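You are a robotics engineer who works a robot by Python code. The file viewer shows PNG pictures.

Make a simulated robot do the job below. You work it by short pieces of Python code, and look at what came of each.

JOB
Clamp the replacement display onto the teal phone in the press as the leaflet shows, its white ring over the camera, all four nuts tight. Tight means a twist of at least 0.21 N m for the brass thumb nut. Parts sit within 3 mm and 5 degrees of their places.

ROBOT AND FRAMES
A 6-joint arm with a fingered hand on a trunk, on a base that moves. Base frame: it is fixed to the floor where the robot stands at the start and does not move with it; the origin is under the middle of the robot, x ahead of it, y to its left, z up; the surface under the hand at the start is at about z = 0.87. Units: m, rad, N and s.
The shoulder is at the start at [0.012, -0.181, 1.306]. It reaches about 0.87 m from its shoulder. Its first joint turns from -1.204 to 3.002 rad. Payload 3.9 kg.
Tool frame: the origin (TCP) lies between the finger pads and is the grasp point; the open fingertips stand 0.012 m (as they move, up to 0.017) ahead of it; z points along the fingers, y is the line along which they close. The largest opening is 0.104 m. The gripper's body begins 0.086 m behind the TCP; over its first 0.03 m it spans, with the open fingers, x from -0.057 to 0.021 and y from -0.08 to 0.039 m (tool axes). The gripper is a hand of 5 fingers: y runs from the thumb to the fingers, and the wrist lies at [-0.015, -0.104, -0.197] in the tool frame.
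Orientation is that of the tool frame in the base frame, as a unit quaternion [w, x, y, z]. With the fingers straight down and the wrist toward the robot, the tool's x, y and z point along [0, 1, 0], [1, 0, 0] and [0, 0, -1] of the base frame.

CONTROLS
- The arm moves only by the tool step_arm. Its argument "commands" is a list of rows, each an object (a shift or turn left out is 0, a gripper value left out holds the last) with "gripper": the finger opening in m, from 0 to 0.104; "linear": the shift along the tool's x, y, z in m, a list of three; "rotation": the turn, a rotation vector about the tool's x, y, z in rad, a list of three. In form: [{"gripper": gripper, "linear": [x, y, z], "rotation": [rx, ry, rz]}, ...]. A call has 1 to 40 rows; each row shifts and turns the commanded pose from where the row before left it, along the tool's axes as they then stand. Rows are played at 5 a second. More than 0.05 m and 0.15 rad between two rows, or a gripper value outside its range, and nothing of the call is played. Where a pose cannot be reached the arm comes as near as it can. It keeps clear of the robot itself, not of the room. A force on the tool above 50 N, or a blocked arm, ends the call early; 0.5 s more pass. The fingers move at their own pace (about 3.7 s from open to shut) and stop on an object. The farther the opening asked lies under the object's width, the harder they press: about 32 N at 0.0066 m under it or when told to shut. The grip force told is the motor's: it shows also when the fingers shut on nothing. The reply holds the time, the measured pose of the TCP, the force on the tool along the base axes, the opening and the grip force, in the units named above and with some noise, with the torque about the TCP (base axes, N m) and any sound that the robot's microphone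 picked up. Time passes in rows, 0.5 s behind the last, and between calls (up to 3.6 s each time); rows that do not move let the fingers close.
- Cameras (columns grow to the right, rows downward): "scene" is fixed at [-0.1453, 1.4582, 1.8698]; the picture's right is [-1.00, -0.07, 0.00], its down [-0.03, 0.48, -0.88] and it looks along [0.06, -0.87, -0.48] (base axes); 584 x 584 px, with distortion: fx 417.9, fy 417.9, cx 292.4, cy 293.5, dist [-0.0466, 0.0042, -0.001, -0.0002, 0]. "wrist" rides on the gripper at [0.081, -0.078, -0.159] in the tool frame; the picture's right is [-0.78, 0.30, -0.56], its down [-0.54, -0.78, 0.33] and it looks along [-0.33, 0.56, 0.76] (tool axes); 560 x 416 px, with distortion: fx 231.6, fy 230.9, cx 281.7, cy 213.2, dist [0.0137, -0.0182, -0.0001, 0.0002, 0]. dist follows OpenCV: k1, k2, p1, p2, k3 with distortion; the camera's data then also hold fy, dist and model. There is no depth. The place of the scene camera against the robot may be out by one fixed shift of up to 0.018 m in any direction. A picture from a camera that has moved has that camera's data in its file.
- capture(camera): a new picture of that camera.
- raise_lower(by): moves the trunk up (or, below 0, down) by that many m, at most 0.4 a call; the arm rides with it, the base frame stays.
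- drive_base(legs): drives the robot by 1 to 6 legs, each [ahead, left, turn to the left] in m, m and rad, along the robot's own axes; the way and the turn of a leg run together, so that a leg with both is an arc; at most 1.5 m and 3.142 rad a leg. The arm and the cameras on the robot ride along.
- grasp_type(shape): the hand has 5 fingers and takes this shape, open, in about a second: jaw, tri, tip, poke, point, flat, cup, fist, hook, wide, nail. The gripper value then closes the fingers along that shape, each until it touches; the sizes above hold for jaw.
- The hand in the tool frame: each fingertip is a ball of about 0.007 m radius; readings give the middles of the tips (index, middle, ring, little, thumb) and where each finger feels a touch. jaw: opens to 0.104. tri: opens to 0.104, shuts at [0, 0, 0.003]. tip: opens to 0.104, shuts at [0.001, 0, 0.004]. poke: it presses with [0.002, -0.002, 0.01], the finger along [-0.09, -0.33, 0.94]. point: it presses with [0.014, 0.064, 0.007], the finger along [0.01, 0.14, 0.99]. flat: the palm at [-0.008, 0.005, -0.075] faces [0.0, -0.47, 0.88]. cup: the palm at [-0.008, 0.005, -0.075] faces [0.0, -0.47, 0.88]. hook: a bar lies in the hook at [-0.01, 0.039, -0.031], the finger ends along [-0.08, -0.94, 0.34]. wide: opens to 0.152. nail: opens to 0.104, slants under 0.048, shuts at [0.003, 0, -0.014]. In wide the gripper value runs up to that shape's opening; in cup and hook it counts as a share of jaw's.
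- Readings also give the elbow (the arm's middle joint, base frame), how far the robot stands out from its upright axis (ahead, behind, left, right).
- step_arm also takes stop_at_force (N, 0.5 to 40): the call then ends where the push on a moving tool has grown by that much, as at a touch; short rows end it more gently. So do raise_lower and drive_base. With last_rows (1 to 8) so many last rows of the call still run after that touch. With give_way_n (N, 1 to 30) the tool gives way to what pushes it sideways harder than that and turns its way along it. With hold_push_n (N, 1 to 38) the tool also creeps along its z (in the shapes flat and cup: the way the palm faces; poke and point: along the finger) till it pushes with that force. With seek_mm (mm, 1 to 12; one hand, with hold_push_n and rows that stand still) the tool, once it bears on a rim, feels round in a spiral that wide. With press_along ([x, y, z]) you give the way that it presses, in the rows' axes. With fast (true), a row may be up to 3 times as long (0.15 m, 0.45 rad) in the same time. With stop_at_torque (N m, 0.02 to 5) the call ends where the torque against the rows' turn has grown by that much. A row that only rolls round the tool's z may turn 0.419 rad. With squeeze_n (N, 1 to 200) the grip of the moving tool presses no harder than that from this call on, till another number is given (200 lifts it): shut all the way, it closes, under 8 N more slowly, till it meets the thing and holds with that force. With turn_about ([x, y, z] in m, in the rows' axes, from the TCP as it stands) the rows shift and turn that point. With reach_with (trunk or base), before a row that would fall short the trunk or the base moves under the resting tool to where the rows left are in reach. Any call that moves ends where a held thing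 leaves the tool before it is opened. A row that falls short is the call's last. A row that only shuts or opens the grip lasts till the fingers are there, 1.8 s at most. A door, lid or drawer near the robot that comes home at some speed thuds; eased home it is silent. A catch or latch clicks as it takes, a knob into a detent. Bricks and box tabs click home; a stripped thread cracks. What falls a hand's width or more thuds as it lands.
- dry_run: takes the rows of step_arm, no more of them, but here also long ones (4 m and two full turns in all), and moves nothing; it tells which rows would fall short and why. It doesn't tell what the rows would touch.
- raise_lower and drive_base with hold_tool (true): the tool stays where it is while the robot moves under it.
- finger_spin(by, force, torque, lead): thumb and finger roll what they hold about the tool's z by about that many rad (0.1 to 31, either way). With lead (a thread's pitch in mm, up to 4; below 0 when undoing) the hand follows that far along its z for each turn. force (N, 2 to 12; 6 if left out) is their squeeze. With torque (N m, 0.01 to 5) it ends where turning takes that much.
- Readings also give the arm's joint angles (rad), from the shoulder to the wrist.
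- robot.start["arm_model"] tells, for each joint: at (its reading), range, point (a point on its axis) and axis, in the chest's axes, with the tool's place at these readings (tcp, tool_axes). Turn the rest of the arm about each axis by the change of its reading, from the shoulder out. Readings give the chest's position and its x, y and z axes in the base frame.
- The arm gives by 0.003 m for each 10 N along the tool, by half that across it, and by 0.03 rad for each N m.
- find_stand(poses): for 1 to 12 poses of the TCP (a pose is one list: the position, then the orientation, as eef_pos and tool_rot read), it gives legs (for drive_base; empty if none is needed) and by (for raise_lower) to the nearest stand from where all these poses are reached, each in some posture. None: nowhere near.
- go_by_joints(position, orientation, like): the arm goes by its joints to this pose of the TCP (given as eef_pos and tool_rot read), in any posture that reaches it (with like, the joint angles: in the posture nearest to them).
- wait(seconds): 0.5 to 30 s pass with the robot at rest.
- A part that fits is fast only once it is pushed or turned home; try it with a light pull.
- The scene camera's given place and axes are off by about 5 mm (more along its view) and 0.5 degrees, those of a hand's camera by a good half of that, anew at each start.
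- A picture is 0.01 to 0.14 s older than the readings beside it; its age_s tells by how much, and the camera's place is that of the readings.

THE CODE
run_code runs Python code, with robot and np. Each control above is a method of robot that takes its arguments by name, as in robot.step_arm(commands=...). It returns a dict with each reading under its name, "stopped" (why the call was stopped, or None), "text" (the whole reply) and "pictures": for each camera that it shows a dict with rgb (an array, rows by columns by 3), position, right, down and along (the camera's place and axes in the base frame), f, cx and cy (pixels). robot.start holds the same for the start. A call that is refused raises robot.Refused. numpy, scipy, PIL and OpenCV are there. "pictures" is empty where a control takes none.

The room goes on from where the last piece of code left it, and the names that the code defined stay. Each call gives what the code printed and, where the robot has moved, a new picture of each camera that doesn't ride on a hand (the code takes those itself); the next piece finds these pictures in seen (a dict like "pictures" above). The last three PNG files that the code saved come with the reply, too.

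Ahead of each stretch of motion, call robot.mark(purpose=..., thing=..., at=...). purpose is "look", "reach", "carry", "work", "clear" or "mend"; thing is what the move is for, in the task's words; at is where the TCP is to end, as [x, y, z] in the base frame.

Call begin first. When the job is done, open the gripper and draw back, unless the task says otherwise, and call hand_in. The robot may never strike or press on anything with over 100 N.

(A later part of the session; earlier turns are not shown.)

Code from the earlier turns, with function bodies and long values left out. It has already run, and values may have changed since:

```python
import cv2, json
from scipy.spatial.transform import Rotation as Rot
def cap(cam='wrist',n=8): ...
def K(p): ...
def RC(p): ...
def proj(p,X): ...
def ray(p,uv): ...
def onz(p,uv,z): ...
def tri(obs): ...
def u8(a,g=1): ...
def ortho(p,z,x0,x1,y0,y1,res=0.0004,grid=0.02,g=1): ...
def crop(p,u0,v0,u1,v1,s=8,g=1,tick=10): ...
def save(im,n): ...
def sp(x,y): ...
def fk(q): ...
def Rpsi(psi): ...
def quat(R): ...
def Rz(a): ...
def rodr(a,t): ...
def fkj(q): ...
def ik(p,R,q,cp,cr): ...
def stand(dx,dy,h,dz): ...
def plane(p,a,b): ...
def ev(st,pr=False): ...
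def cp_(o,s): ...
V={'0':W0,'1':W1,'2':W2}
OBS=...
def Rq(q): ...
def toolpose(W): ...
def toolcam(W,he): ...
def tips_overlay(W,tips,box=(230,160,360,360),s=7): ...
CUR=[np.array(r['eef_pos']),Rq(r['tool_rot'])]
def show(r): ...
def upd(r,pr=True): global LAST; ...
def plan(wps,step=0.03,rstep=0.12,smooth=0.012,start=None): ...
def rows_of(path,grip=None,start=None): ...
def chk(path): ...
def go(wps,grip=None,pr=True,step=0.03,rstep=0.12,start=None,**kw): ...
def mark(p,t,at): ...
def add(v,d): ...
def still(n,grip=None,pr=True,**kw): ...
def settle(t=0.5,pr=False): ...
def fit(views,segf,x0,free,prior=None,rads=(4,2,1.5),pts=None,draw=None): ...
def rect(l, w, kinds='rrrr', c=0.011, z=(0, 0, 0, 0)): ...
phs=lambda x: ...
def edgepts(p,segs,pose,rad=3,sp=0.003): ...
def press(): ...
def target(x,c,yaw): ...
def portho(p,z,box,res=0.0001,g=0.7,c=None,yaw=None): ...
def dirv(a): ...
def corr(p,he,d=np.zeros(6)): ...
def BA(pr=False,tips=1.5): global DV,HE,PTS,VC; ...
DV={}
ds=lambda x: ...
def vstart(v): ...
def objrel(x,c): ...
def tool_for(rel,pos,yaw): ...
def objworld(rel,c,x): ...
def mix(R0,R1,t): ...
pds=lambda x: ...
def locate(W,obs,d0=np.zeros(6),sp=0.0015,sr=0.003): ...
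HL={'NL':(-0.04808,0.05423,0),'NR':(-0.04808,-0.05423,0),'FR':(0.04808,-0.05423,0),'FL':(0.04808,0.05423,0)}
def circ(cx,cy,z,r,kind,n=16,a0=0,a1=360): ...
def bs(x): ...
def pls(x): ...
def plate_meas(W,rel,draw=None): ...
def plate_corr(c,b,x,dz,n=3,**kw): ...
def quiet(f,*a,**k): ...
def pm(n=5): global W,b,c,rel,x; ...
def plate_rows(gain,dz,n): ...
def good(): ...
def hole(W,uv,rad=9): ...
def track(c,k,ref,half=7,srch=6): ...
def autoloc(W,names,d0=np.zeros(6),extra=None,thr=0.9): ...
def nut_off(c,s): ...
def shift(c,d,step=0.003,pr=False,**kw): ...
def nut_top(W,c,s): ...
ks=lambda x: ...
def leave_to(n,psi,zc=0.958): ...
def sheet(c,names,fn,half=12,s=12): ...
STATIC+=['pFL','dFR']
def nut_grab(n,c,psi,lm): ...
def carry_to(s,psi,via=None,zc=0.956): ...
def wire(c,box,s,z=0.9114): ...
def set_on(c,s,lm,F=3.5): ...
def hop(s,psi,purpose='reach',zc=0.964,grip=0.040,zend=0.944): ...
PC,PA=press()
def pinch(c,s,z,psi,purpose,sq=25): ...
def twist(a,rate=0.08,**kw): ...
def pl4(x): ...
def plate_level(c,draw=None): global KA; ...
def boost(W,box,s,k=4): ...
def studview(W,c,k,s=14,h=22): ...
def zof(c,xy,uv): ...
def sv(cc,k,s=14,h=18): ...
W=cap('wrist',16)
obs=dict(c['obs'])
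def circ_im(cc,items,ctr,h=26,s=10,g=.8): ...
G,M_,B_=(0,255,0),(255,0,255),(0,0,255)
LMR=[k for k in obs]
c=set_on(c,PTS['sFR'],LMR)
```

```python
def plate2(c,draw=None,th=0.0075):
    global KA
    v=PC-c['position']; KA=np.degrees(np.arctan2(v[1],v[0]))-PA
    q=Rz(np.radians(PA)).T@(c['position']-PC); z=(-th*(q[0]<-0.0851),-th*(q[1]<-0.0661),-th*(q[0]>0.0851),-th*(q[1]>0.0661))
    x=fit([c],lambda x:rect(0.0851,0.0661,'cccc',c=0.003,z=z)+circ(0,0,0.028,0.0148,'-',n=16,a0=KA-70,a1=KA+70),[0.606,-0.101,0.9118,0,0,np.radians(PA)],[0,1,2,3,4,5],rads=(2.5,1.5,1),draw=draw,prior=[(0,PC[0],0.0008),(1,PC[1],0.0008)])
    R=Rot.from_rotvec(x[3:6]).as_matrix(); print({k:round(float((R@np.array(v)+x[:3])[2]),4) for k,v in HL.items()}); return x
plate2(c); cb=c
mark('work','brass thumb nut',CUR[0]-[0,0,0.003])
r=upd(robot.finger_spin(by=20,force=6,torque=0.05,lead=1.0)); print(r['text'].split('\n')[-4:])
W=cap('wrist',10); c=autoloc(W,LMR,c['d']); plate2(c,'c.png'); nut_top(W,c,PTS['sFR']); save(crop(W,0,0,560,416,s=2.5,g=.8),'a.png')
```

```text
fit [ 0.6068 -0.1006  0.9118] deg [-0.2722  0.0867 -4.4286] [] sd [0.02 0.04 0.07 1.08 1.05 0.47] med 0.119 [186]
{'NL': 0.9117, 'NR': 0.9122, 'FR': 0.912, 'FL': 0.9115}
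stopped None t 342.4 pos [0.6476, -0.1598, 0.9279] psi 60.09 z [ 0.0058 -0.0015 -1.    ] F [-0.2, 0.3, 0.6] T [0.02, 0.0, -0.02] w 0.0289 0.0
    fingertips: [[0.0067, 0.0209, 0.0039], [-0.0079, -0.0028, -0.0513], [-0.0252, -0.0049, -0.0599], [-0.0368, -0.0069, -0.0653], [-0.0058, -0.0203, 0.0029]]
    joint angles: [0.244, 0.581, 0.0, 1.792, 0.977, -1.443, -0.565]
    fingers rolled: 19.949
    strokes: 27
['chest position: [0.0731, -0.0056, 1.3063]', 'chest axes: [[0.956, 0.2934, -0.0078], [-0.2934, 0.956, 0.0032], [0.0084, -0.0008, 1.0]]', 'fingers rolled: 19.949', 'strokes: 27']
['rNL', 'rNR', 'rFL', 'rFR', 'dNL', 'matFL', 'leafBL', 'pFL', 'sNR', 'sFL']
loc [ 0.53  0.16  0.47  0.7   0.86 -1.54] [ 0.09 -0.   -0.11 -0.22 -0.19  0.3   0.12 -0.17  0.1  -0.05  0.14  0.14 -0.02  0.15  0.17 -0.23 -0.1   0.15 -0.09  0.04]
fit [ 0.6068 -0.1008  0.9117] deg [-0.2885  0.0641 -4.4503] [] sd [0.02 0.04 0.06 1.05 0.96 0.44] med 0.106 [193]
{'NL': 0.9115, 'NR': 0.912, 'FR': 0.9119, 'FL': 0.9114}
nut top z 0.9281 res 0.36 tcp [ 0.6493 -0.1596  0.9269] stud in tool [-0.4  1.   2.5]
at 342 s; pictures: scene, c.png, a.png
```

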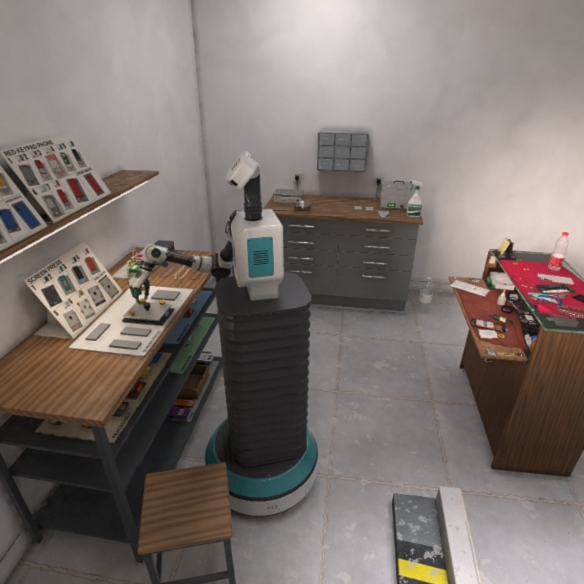

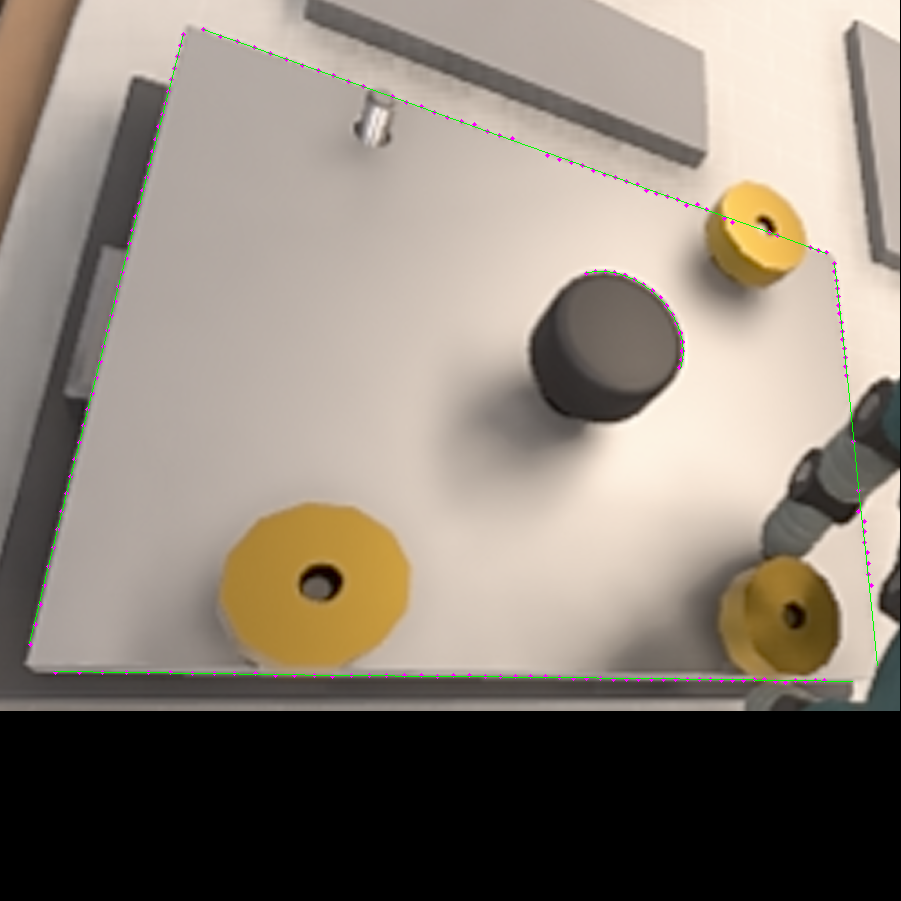

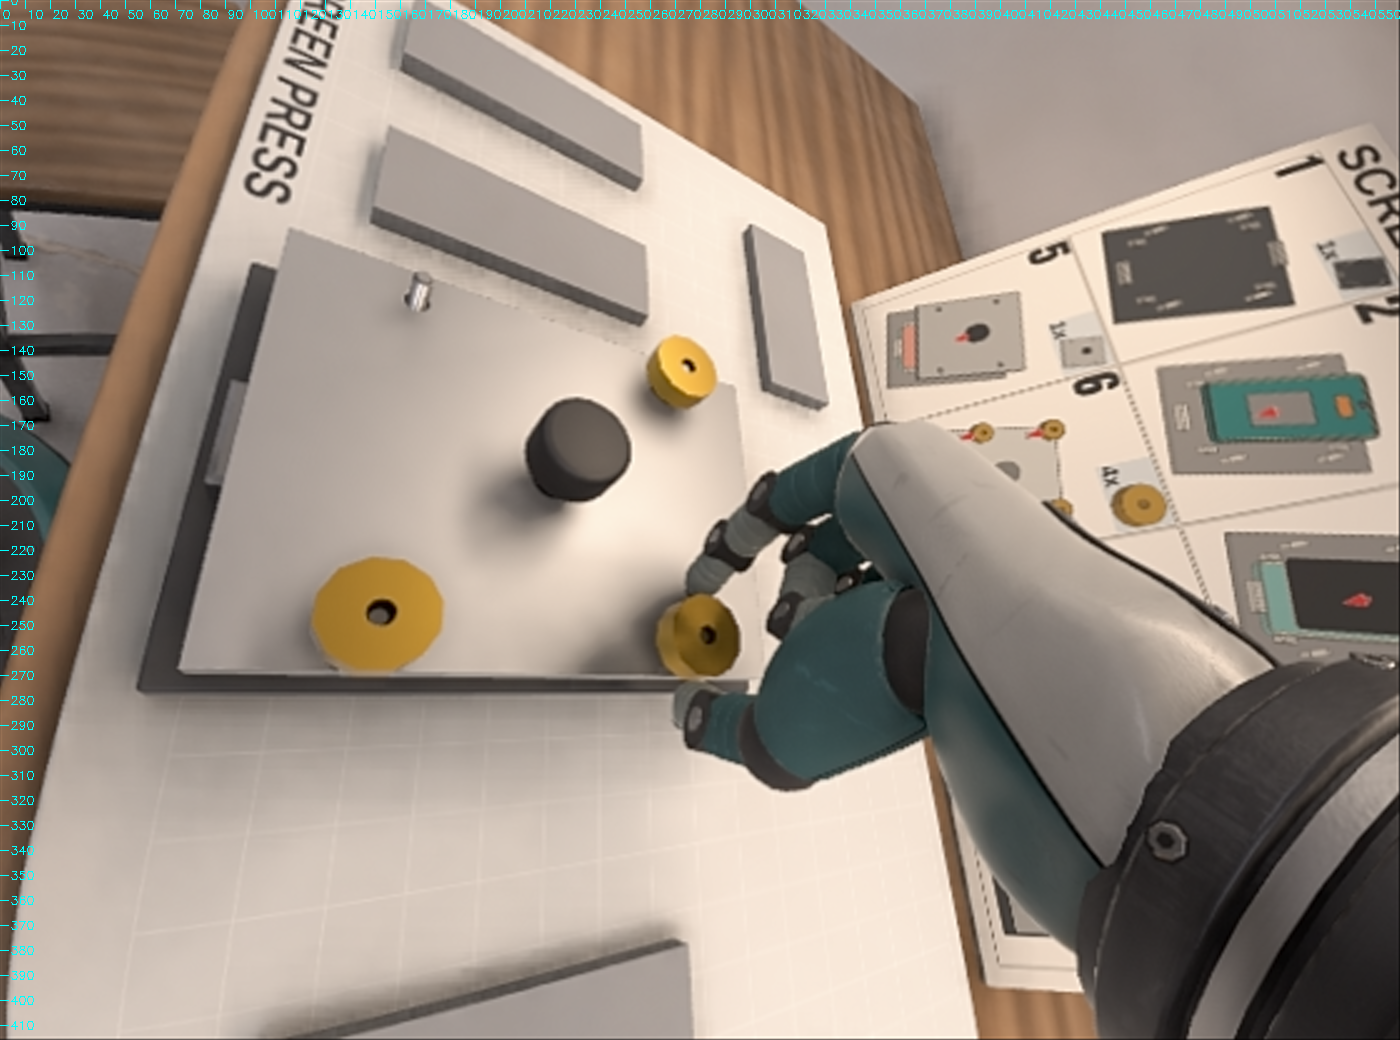

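```python
mark('work','brass thumb nut',CUR[0]-[0,0,0.0005])
r=upd(robot.finger_spin(by=7,force=6,torque=0.05,lead=1.0)); print(r['text'].split('\n')[-4:])
W=cap('wrist',10); c=autoloc(W,LMR,c['d']); plate2(c,'c.png'); nut_top(W,c,PTS['sFR'])
```

```text
stopped the twist at the wrist rose to the torque asked for t 351.3 pos [0.6495, -0.1594, 0.927] psi 60.09 z [ 0.0058 -0.0015 -1.    ] F [-0.5, 0.4, 0.0] T [-0.02, 0.03, -0.02] w 0.0341 0.0
    mean force: [-0.34, -0.37, 0.07]
    fingertips: [[0.0004, 0.024, 0.0037], [-0.0086, -0.0029, -0.0473], [-0.0239, -0.0072, -0.0543], [-0.0367, -0.0077, -0.0612], [0.0012, -0.0253, 0.0033]]
    joint angles: [0.246, 0.579, 0.0, 1.789, 0.976, -1.442, -0.567]
    fingers rolled: 2.234
    strokes: 3
    stopped: the twist at the wrist rose to the torque asked for
['chest axes: [[0.9559, 0.2934, -0.0078], [-0.2934, 0.956, 0.0032], [0.0084, -0.0008, 1.0]]', 'fingers rolled: 2.234', 'strokes: 3', 'stopped: the twist at the wrist rose to the torque asked for']
['rNL', 'rNR', 'rFL', 'rFR', 'dNL', 'matFL', 'leafBL', 'pFL', 'sNR', 'sFL']
loc [ 0.65 -1.14  0.39  0.16  1.3   1.23] [ 0.14 -0.    0.05 -0.22 -0.2   0.27 -0.04 -0.1   0.06  0.03  0.08 -0.04  0.    0.17  0.2  -0.13 -0.08  0.22 -0.19 -0.11]
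fit [ 0.6068 -0.1008  0.9116] deg [-0.1702  0.1575 -4.4061] [] sd [0.02 0.04 0.07 1.1  1.01 0.45] med 0.108 [192]
{'NL': 0.9115, 'NR': 0.9119, 'FR': 0.9116, 'FL': 0.9113}
nut top z 0.9285 res 0.08 tcp [ 0.6499 -0.1595  0.9261] stud in tool [0.  0.6 1.8]
at 351 s; pictures: scene, c.png
```

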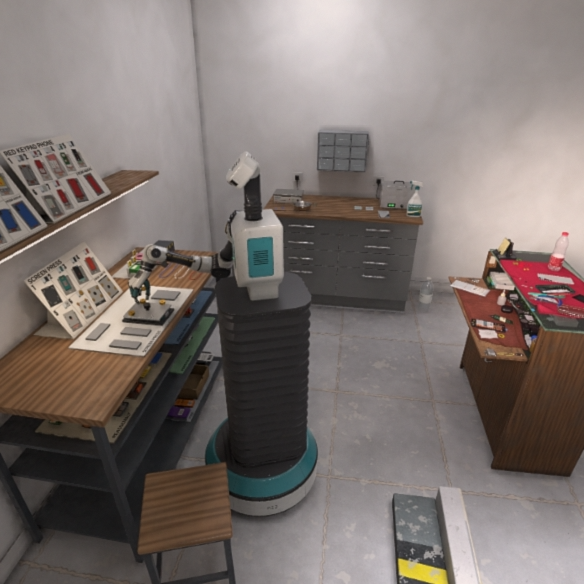

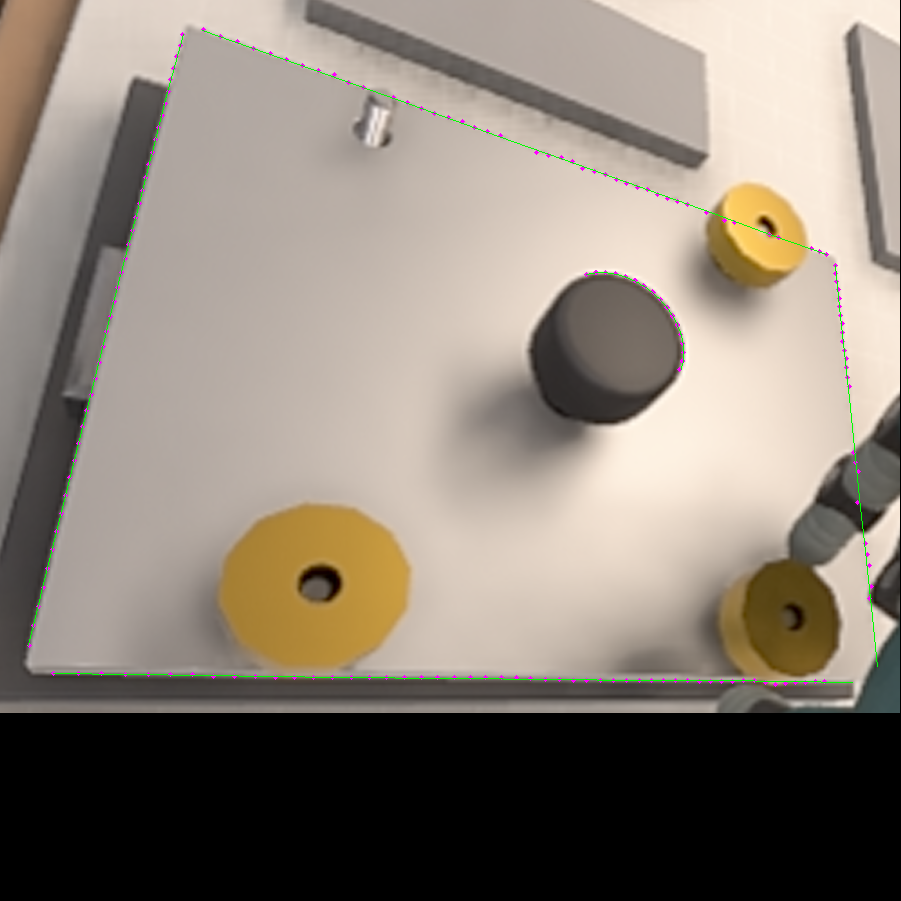

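```python
V['37']=W; DV['37']=c['d']; VC['37']=c; add('37',{k:proj(c,PTS[k])[0] for k in LMR})
n4=onz(VC['35'],OBS['nut4']['35'],0.8935)[0]; print(n4)
r=leave_to(n4-[0.0015,0.0005,0],50)
W=cap('wrist',10); c=autoloc(W,STATIC,DV['35'])
save(crop(W,0,0,560,416,s=2.5,g=.8),'a.png')
sheet(c,STATIC+['nut4'],'b.png')
```

```text
[ 0.7229 -0.3422  0.8935]
stopped None t 354.9 pos [0.7219, -0.3426, 0.9121] psi 50.01 z [-0.0019  0.0007 -1.    ] F [0.2, -0.6, 0.0] T [0.01, 0.03, 0.02] w 0.0376 0.0
    fingertips: [[-0.0001, 0.0254, 0.0035], [-0.0088, -0.0033, -0.047], [-0.0247, -0.0071, -0.0547], [-0.0359, -0.0085, -0.0607], [0.0001, -0.0273, 0.003]]
    joint angles: [0.473, 0.808, 0.0, 1.155, 1.208, -1.318, -0.901]
    joints allow a turn about the tool's z of: [2.967, -0.349]
    err mm [ 0.5402  0.0644 -0.9   ] rot mrad [0.6838 1.8789 0.248 ]
['pFL', 'dFR']
loc [ 1.95  0.32  1.23 -0.09  2.05  3.61] [ 0.07  0.03 -0.08 -0.05]
at 355 s; pictures: scene, a.png, b.png
```

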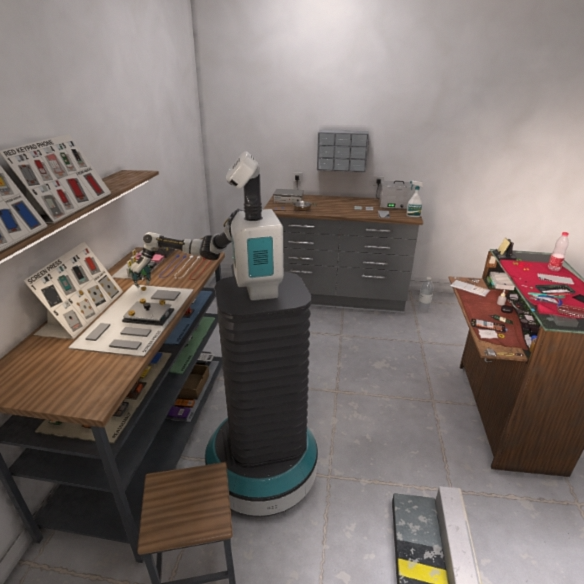

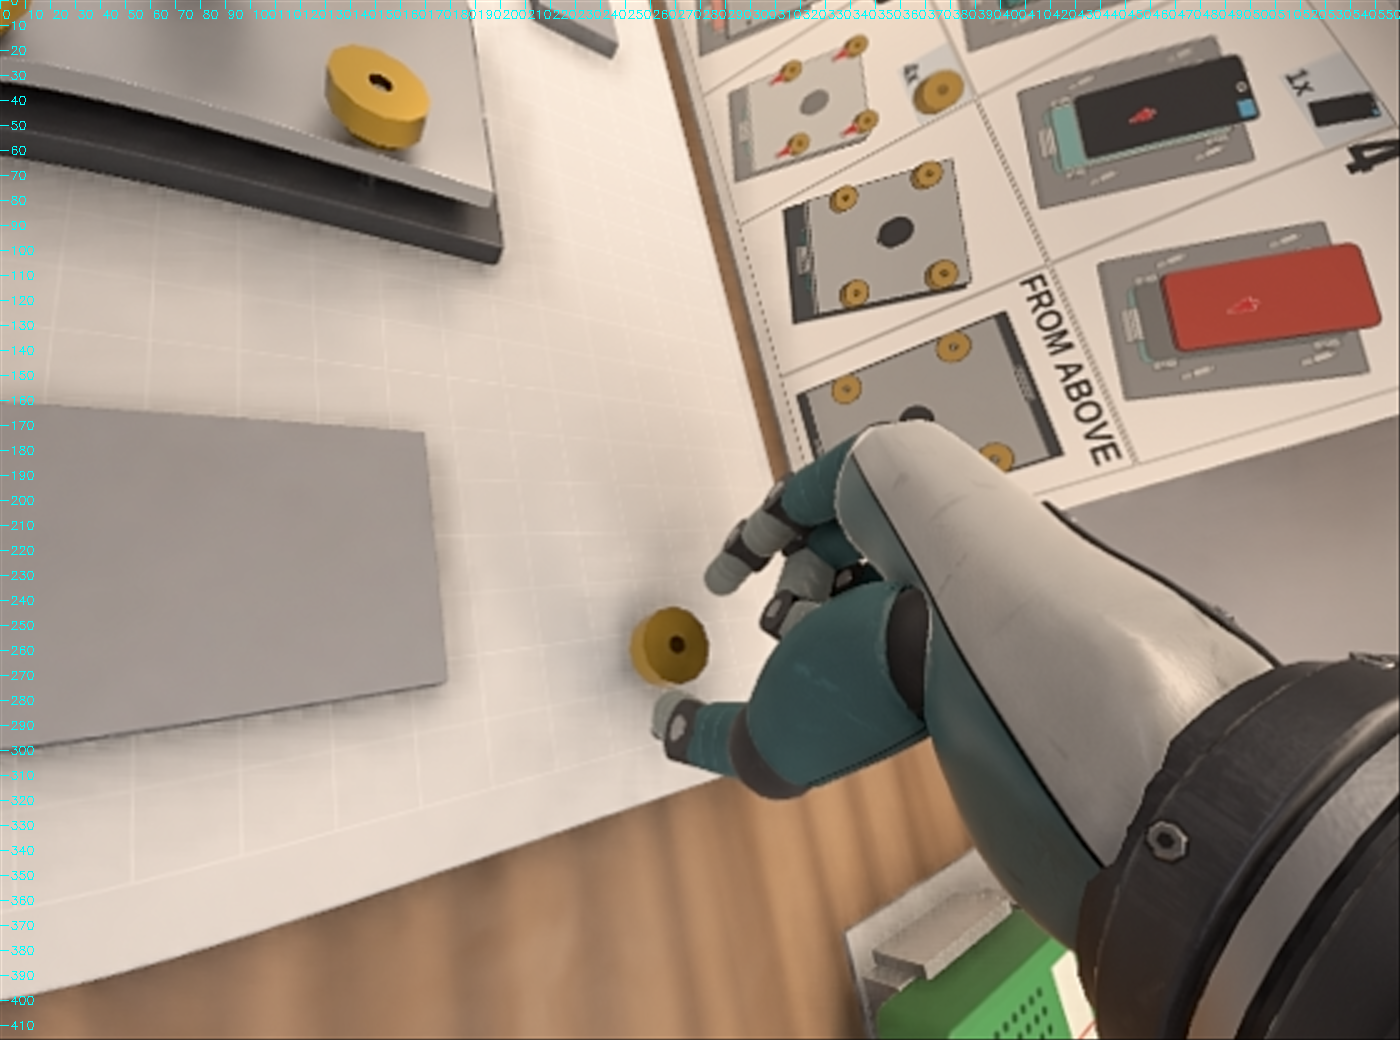

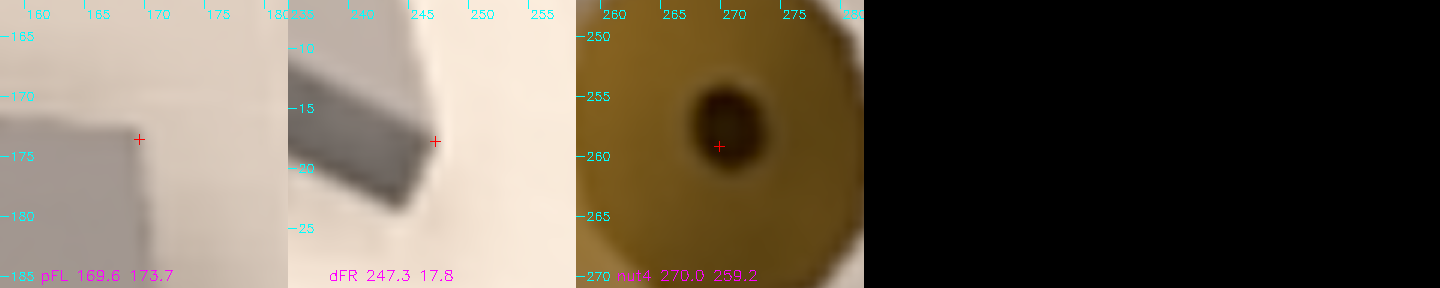

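```python
u=hole(W,[270.7,257.7]); obs={'pFL':np.array([169.9,172.9]),'dFR':np.array([247.3,17.7]),'nut4':u}
c=locate(W,obs,DV['35']); c['obs']=obs; V['38']=W; DV['38']=c['d']; VC['38']=c; add('38',{k:proj(c,PTS[k])[0] for k in ['pFL','dFR']})
save(boost(W,(0,0,220,110),6,k=4),'c.png')
n=onz(c,u,0.8935)[0]; print(n,c['tp'])
cg,NT,NB=nut_grab(n,c,50,['pFL','dFR']); print(NT,NB)
Wl=cap('wrist',16); save(boost(Wl,(0,0,220,110),6,k=5),'a.png')
```

```text
loc [ 1.23 -0.72  0.96  2.62  3.84  1.89] [ 0.32 -0.13 -0.19 -0.09 -0.16  0.23]
[ 0.723  -0.342   0.8935] [ 0.7226 -0.3427  0.9114]
['pFL']
loc [ 0.6  -0.5   0.91  2.61  3.84  2.05] [-0.01 -0.  ]
None nut in tool [-0.3927  0.5045  1.2189] [281.306  254.6348]
stopped None t 358.9 pos [0.7215, -0.3422, 0.8944] psi 49.50 z [ 0.0054 -0.0084 -0.9999] F [-0.4, 1.2, -0.4] T [0.02, -0.01, -0.06] w 0.022 9.1
    mean force: [-0.05, 0.01, 0.1]
    fingertips: [[0.0002, 0.0178, 0.0036], [-0.0081, -0.0038, -0.0565], [-0.0249, -0.0071, -0.0632], [-0.036, -0.0073, -0.0682], [-0.001, -0.0195, 0.0037]]
    touch: [[0.0013, 0.0132, 0.0035], -, -, -, [-0.0013, -0.0131, 0.0038]]
    joint angles: [0.463, 0.785, 0.0, 1.129, 1.189, -1.279, -0.923]
    joints allow a turn about the tool's z of: [2.793, -0.349]
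['pFL']
loc [ 0.6  -0.5   0.91  2.61  3.84  2.05] [0. 0.]
nut in tool [-0.4063  0.5913  1.2157] [281.3518 254.5507]
[-0.0004  0.0006  0.0012] [-0.0004  0.0006  0.0165]
at 359 s; pictures: scene, c.png, b.png, a.png
```

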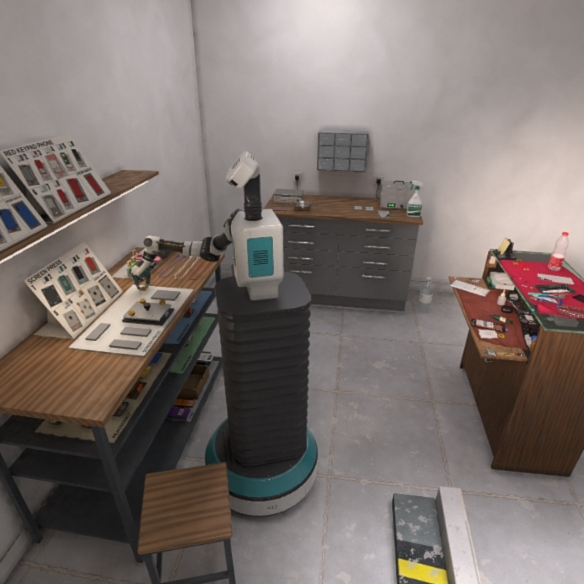

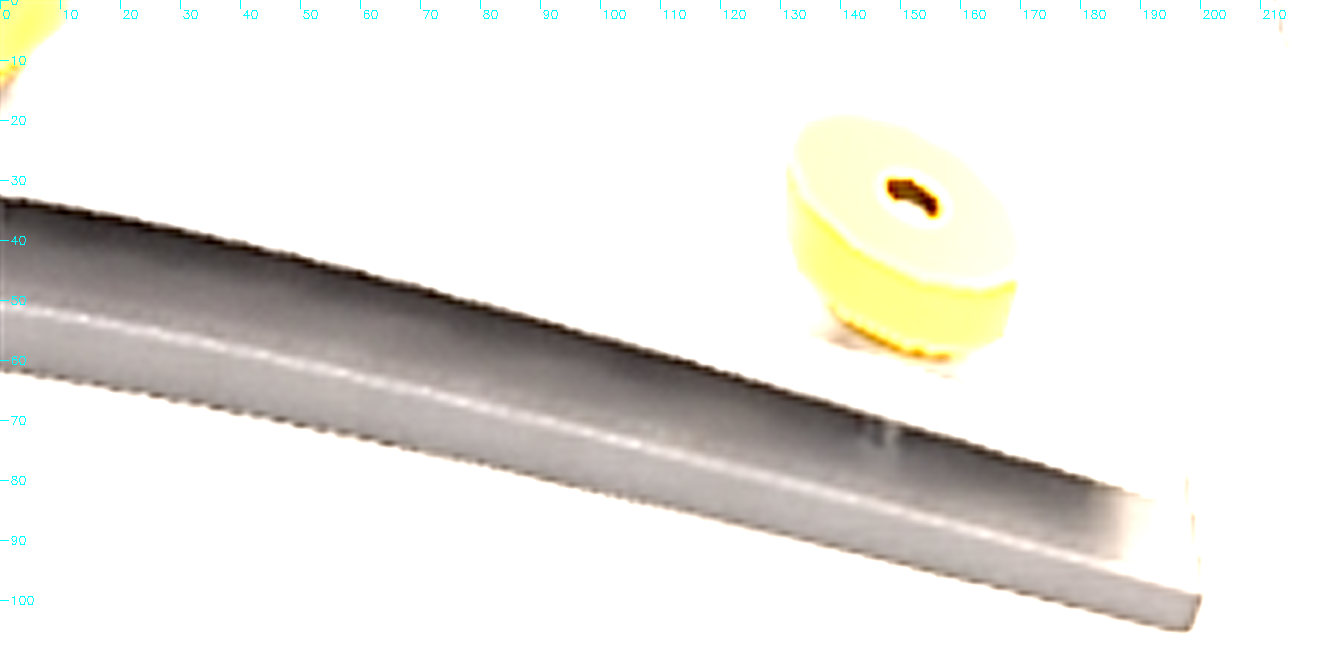

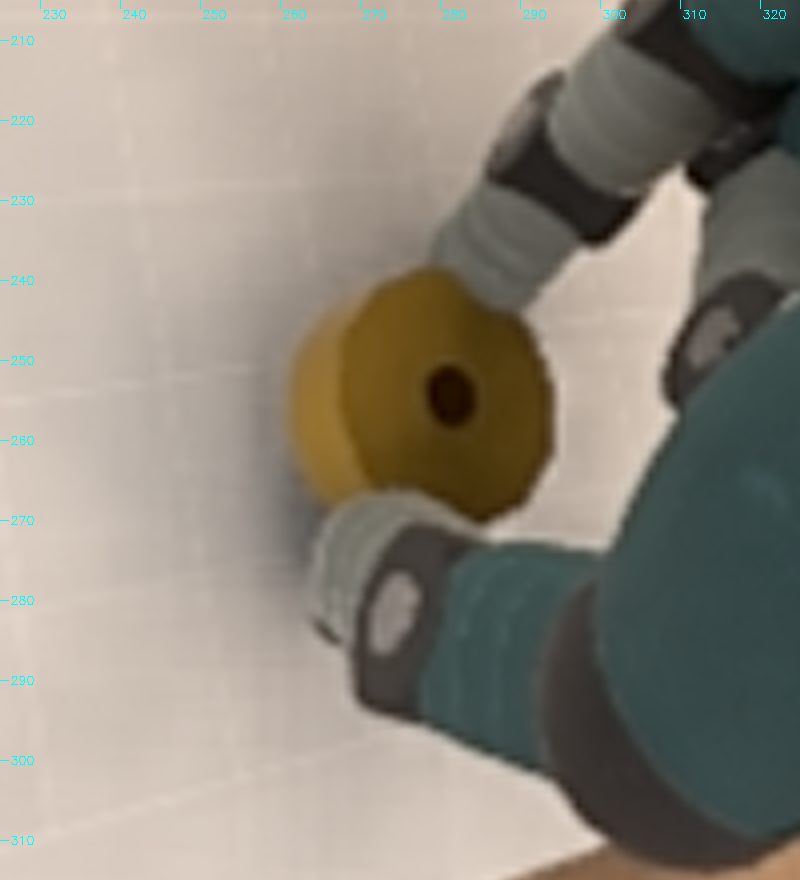

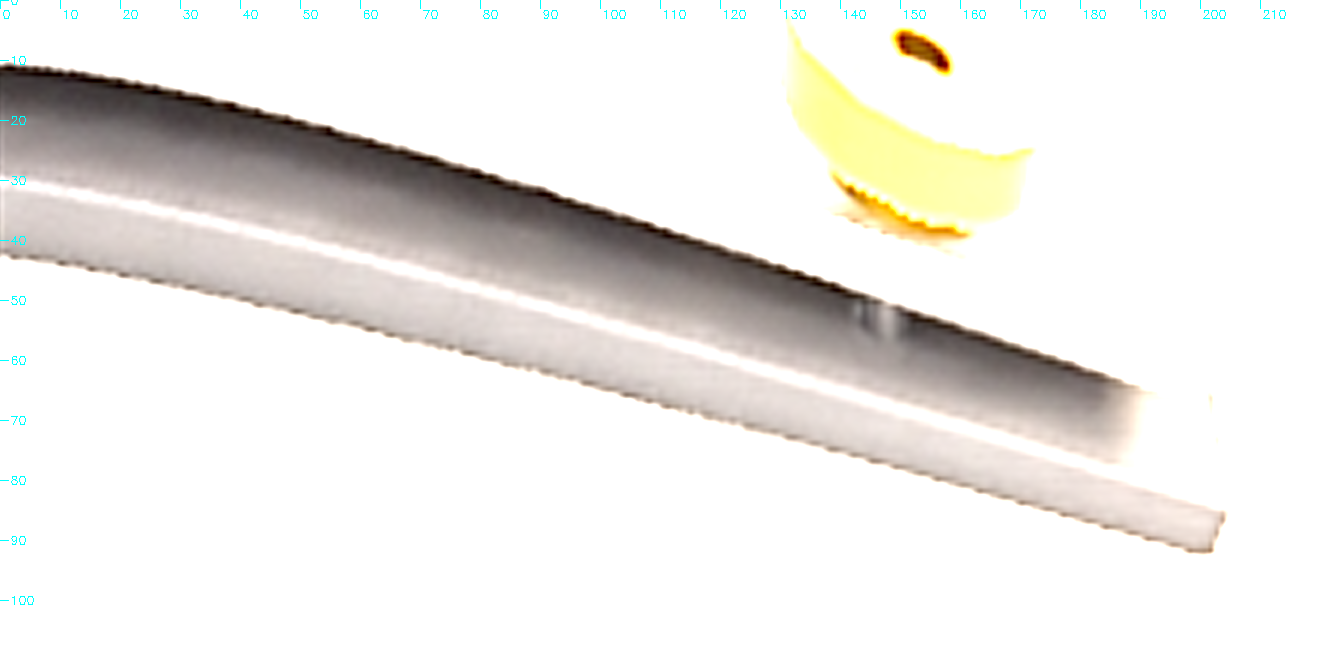

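```python
s=PTS['sNL']; p=CUR[0].copy(); R0=CUR[1].copy(); psi=68; R1=Rz(np.radians(psi)-np.arctan2(R0[1,1],R0[0,1]))@R0
uu=(s-p)[:2]; L=np.linalg.norm(uu); uu/=L; print(L,(PC[:2]-p[:2])@uu)
via=[((*(p[:2]+uu*0.12),0.969),mix(R0,R1,0.5),0.03),((*(s[:2]-uu*0.036),0.968),mix(R0,R1,0.95),0.03)]
r=carry_to(s,psi,via)
W=cap('wrist',12); c=autoloc(W,STATIC+['sFL','sFR'],DV['33'])
d=nut_off(c,s)
save(crop(W,0,0,560,416,s=2.5,g=.8),'a.png')
sheet(c,STATIC+['sFL','sNL'],'b.png')
x=plate2(c,'c.png')
```

```text
0.33832341689658824 0.26683161074088574
stopped None t 363.5 pos [0.5615, -0.0444, 0.9481] psi 68.32 z [ 0.0059 -0.0011 -1.    ] F [1.4, 1.0, -1.2] T [0.01, -0.04, 0.01] w 0.0219 8.7
    fingertips: [[0.0002, 0.0178, 0.0036], [-0.0076, -0.0026, -0.0593], [-0.0252, -0.0042, -0.0659], [-0.0374, -0.006, -0.0716], [-0.001, -0.0195, 0.0037]]
    touch: [[0.0003, 0.0128, 0.0039], -, -, -, [0.0001, -0.0125, 0.0033]]
    joint angles: [0.188, 0.183, 0.0, 2.108, 0.674, -1.763, -0.576]
    joints allow a turn about the tool's z of: [0.524, -0.524]
    err mm [ 0.0889 -0.4432  0.1   ] rot mrad [5.076  1.9414 5.6581]
['rNL', 'matNL']
loc [ 1.64  0.49 -0.85  2.68 -0.45 -2.94] [-0.06  0.    0.07 -0.02]
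nut bottom - stud [-0.8   0.53  5.12]
fit [ 0.607  -0.1     0.9096] deg [ 0.1697  0.2653 -4.5317] [] sd [0.11 0.1  0.18 2.44 1.67 1.12] med 0.188 [115]
{'NL': 0.91, 'NR': 0.9097, 'FR': 0.9092, 'FL': 0.9095}
at 364 s; pictures: scene, a.png, b.png, c.png
```

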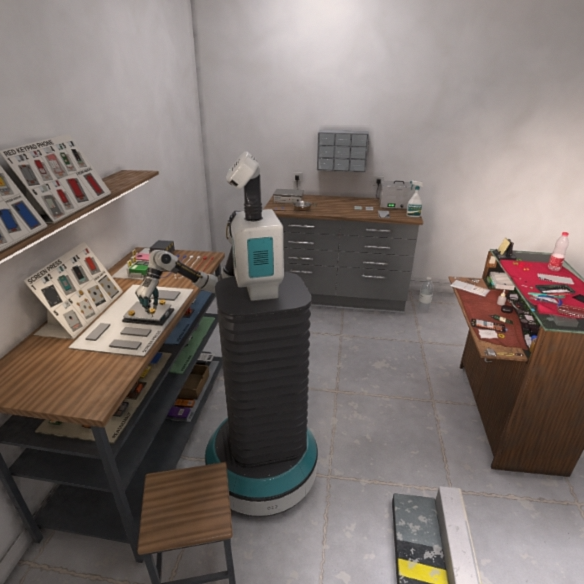

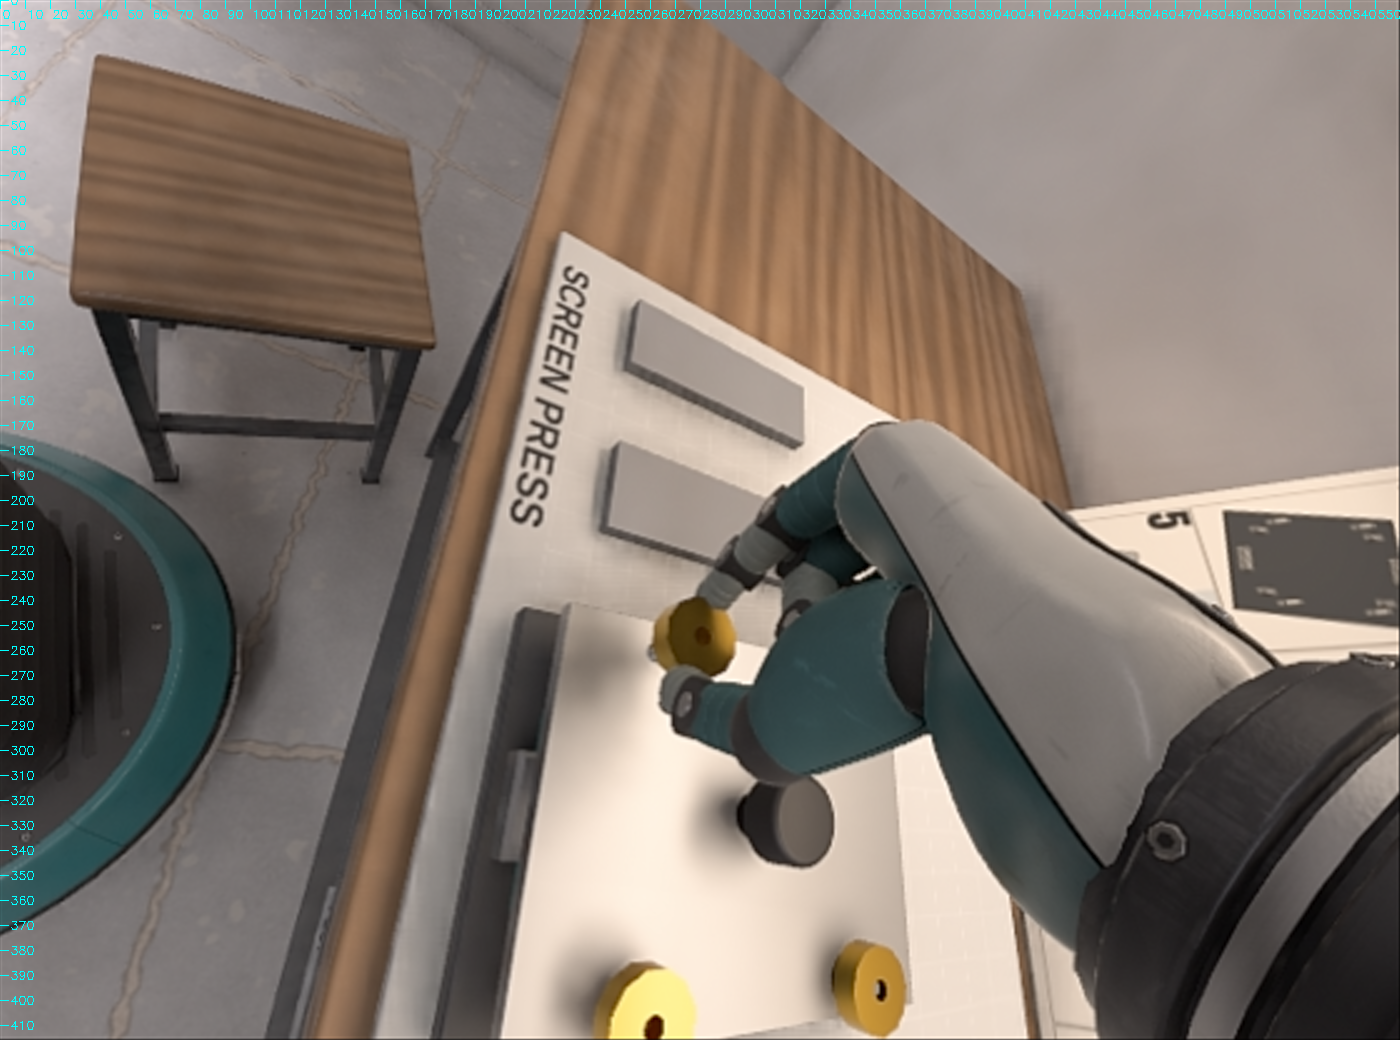

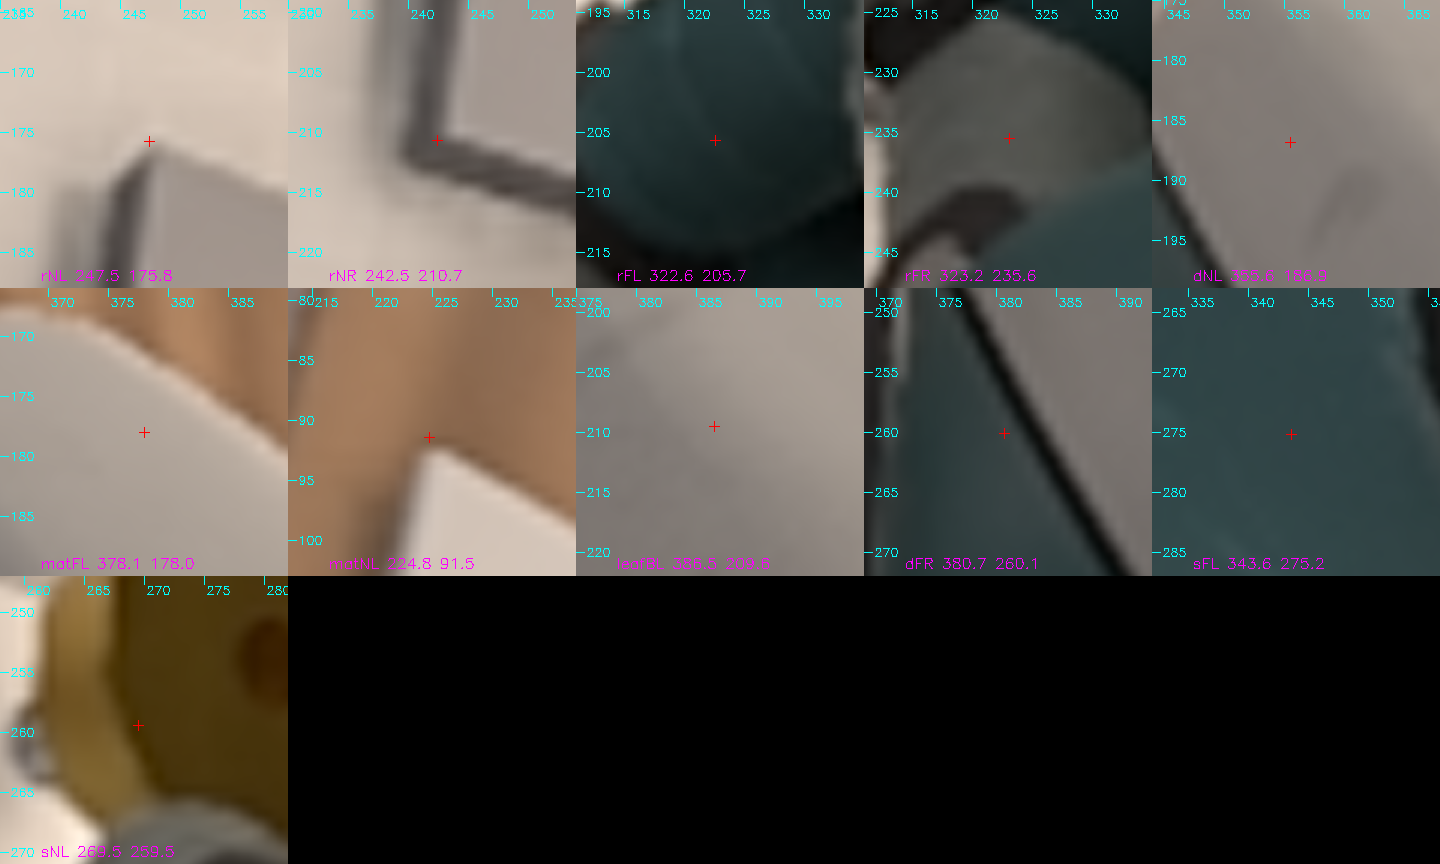

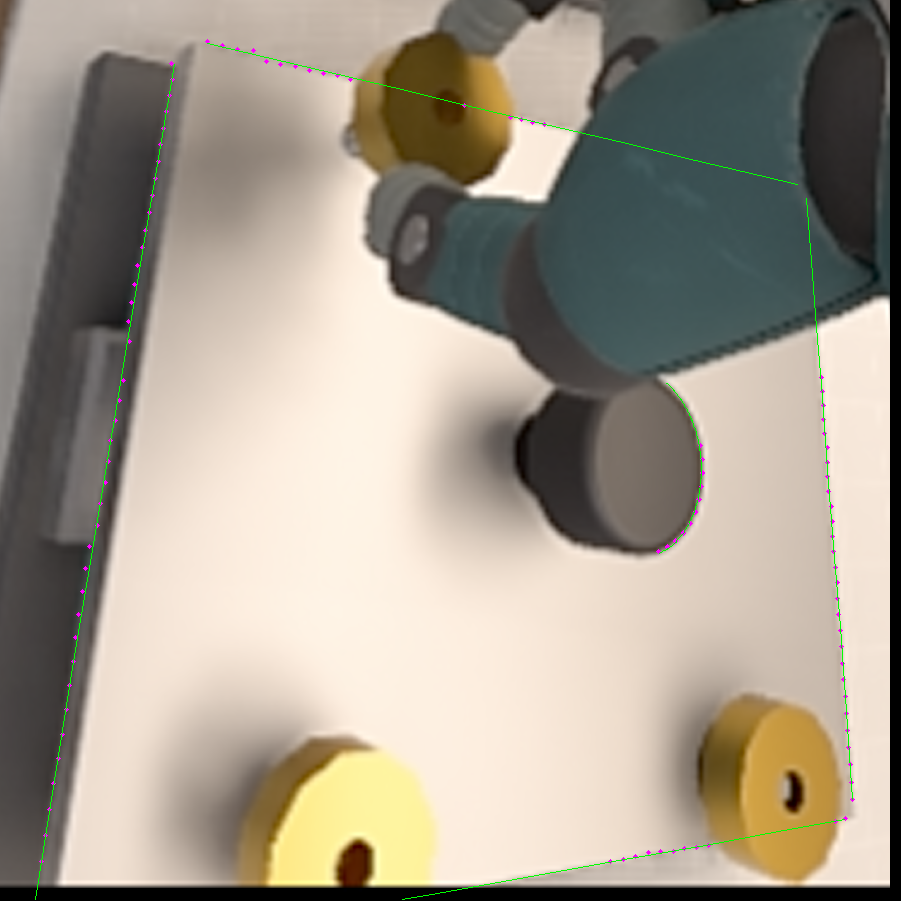

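```python
W=cap('wrist',16)
x37=plate2(VC['37']); R37=Rot.from_rotvec(x37[3:6]).as_matrix()
PTS['cNL']=R37@[-0.0851,0.0661,0]+x37[:3]; PTS['cFR']=R37@[0.0851,-0.0661,0]+x37[:3]
PTS['tFR']=np.r_[PTS['sFR'][:2],0.9270]; PTS['tNR']=np.r_[PTS['sNR'][:2],0.9296]
uN=hole(W,[261.3,411]); print(uN)
obs={'rNL':np.array([247.9,176.1]),'rNR':np.array([242.9,210.7]),'matNL':np.array([224.8,91.8]),'tFR':np.array([352.1,395.6]),'tNR':np.array([261.4,411.0])}
c=locate(W,obs,np.zeros(6)); c['obs']=obs; d=nut_off(c,s); plate2(c)
sheet(c,['rNL','rNR','matNL','cNL','cFR','bNL','tFR','knob'],'b.png')
sheet(VC['37'],['rNL','rNR','cNL','bNL','tFR','tNR','knob'],'c.png')
save(np.hstack([circ_im(c,[(0.924,0.003,G),(0.9296,0.0135,M_),(0.9296,0.0032,M_)],PTS['sNR']),circ_im(c,[(0.924,0.003,G),(0.927,0.0135,M_),(0.927,0.0032,M_)],PTS['sFR']),circ_im(c,[(0.924,0.003,G),(0.9115,0.003,M_),(0.9115,0.004,B_)],PTS['sNL'])]),'a.png')
```

```text
fit [ 0.6068 -0.1008  0.9116] deg [-0.1702  0.1575 -4.4061] [] sd [0.02 0.04 0.07 1.1  1.01 0.45] med 0.108 [192]
{'NL': 0.9115, 'NR': 0.9119, 'FR': 0.9116, 'FL': 0.9113}
[261.1312 411.5635]
loc [ 0.84 -0.03  1.01 -1.62  1.21 -3.05] [-0.23 -0.14 -0.28 -0.    0.44  0.08 -0.02  0.03  0.14  0.01]
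nut bottom - stud [-1.63 -0.05  6.97]
fit [ 0.6062 -0.1006  0.9116] deg [-0.1012  0.3615 -4.5386] [] sd [0.1  0.09 0.17 2.26 1.6  1.07] med 0.164 [115]
{'NL': 0.9118, 'NR': 0.912, 'FR': 0.9114, 'FL': 0.9112}
at 364 s; pictures: b.png, c.png, a.png
```

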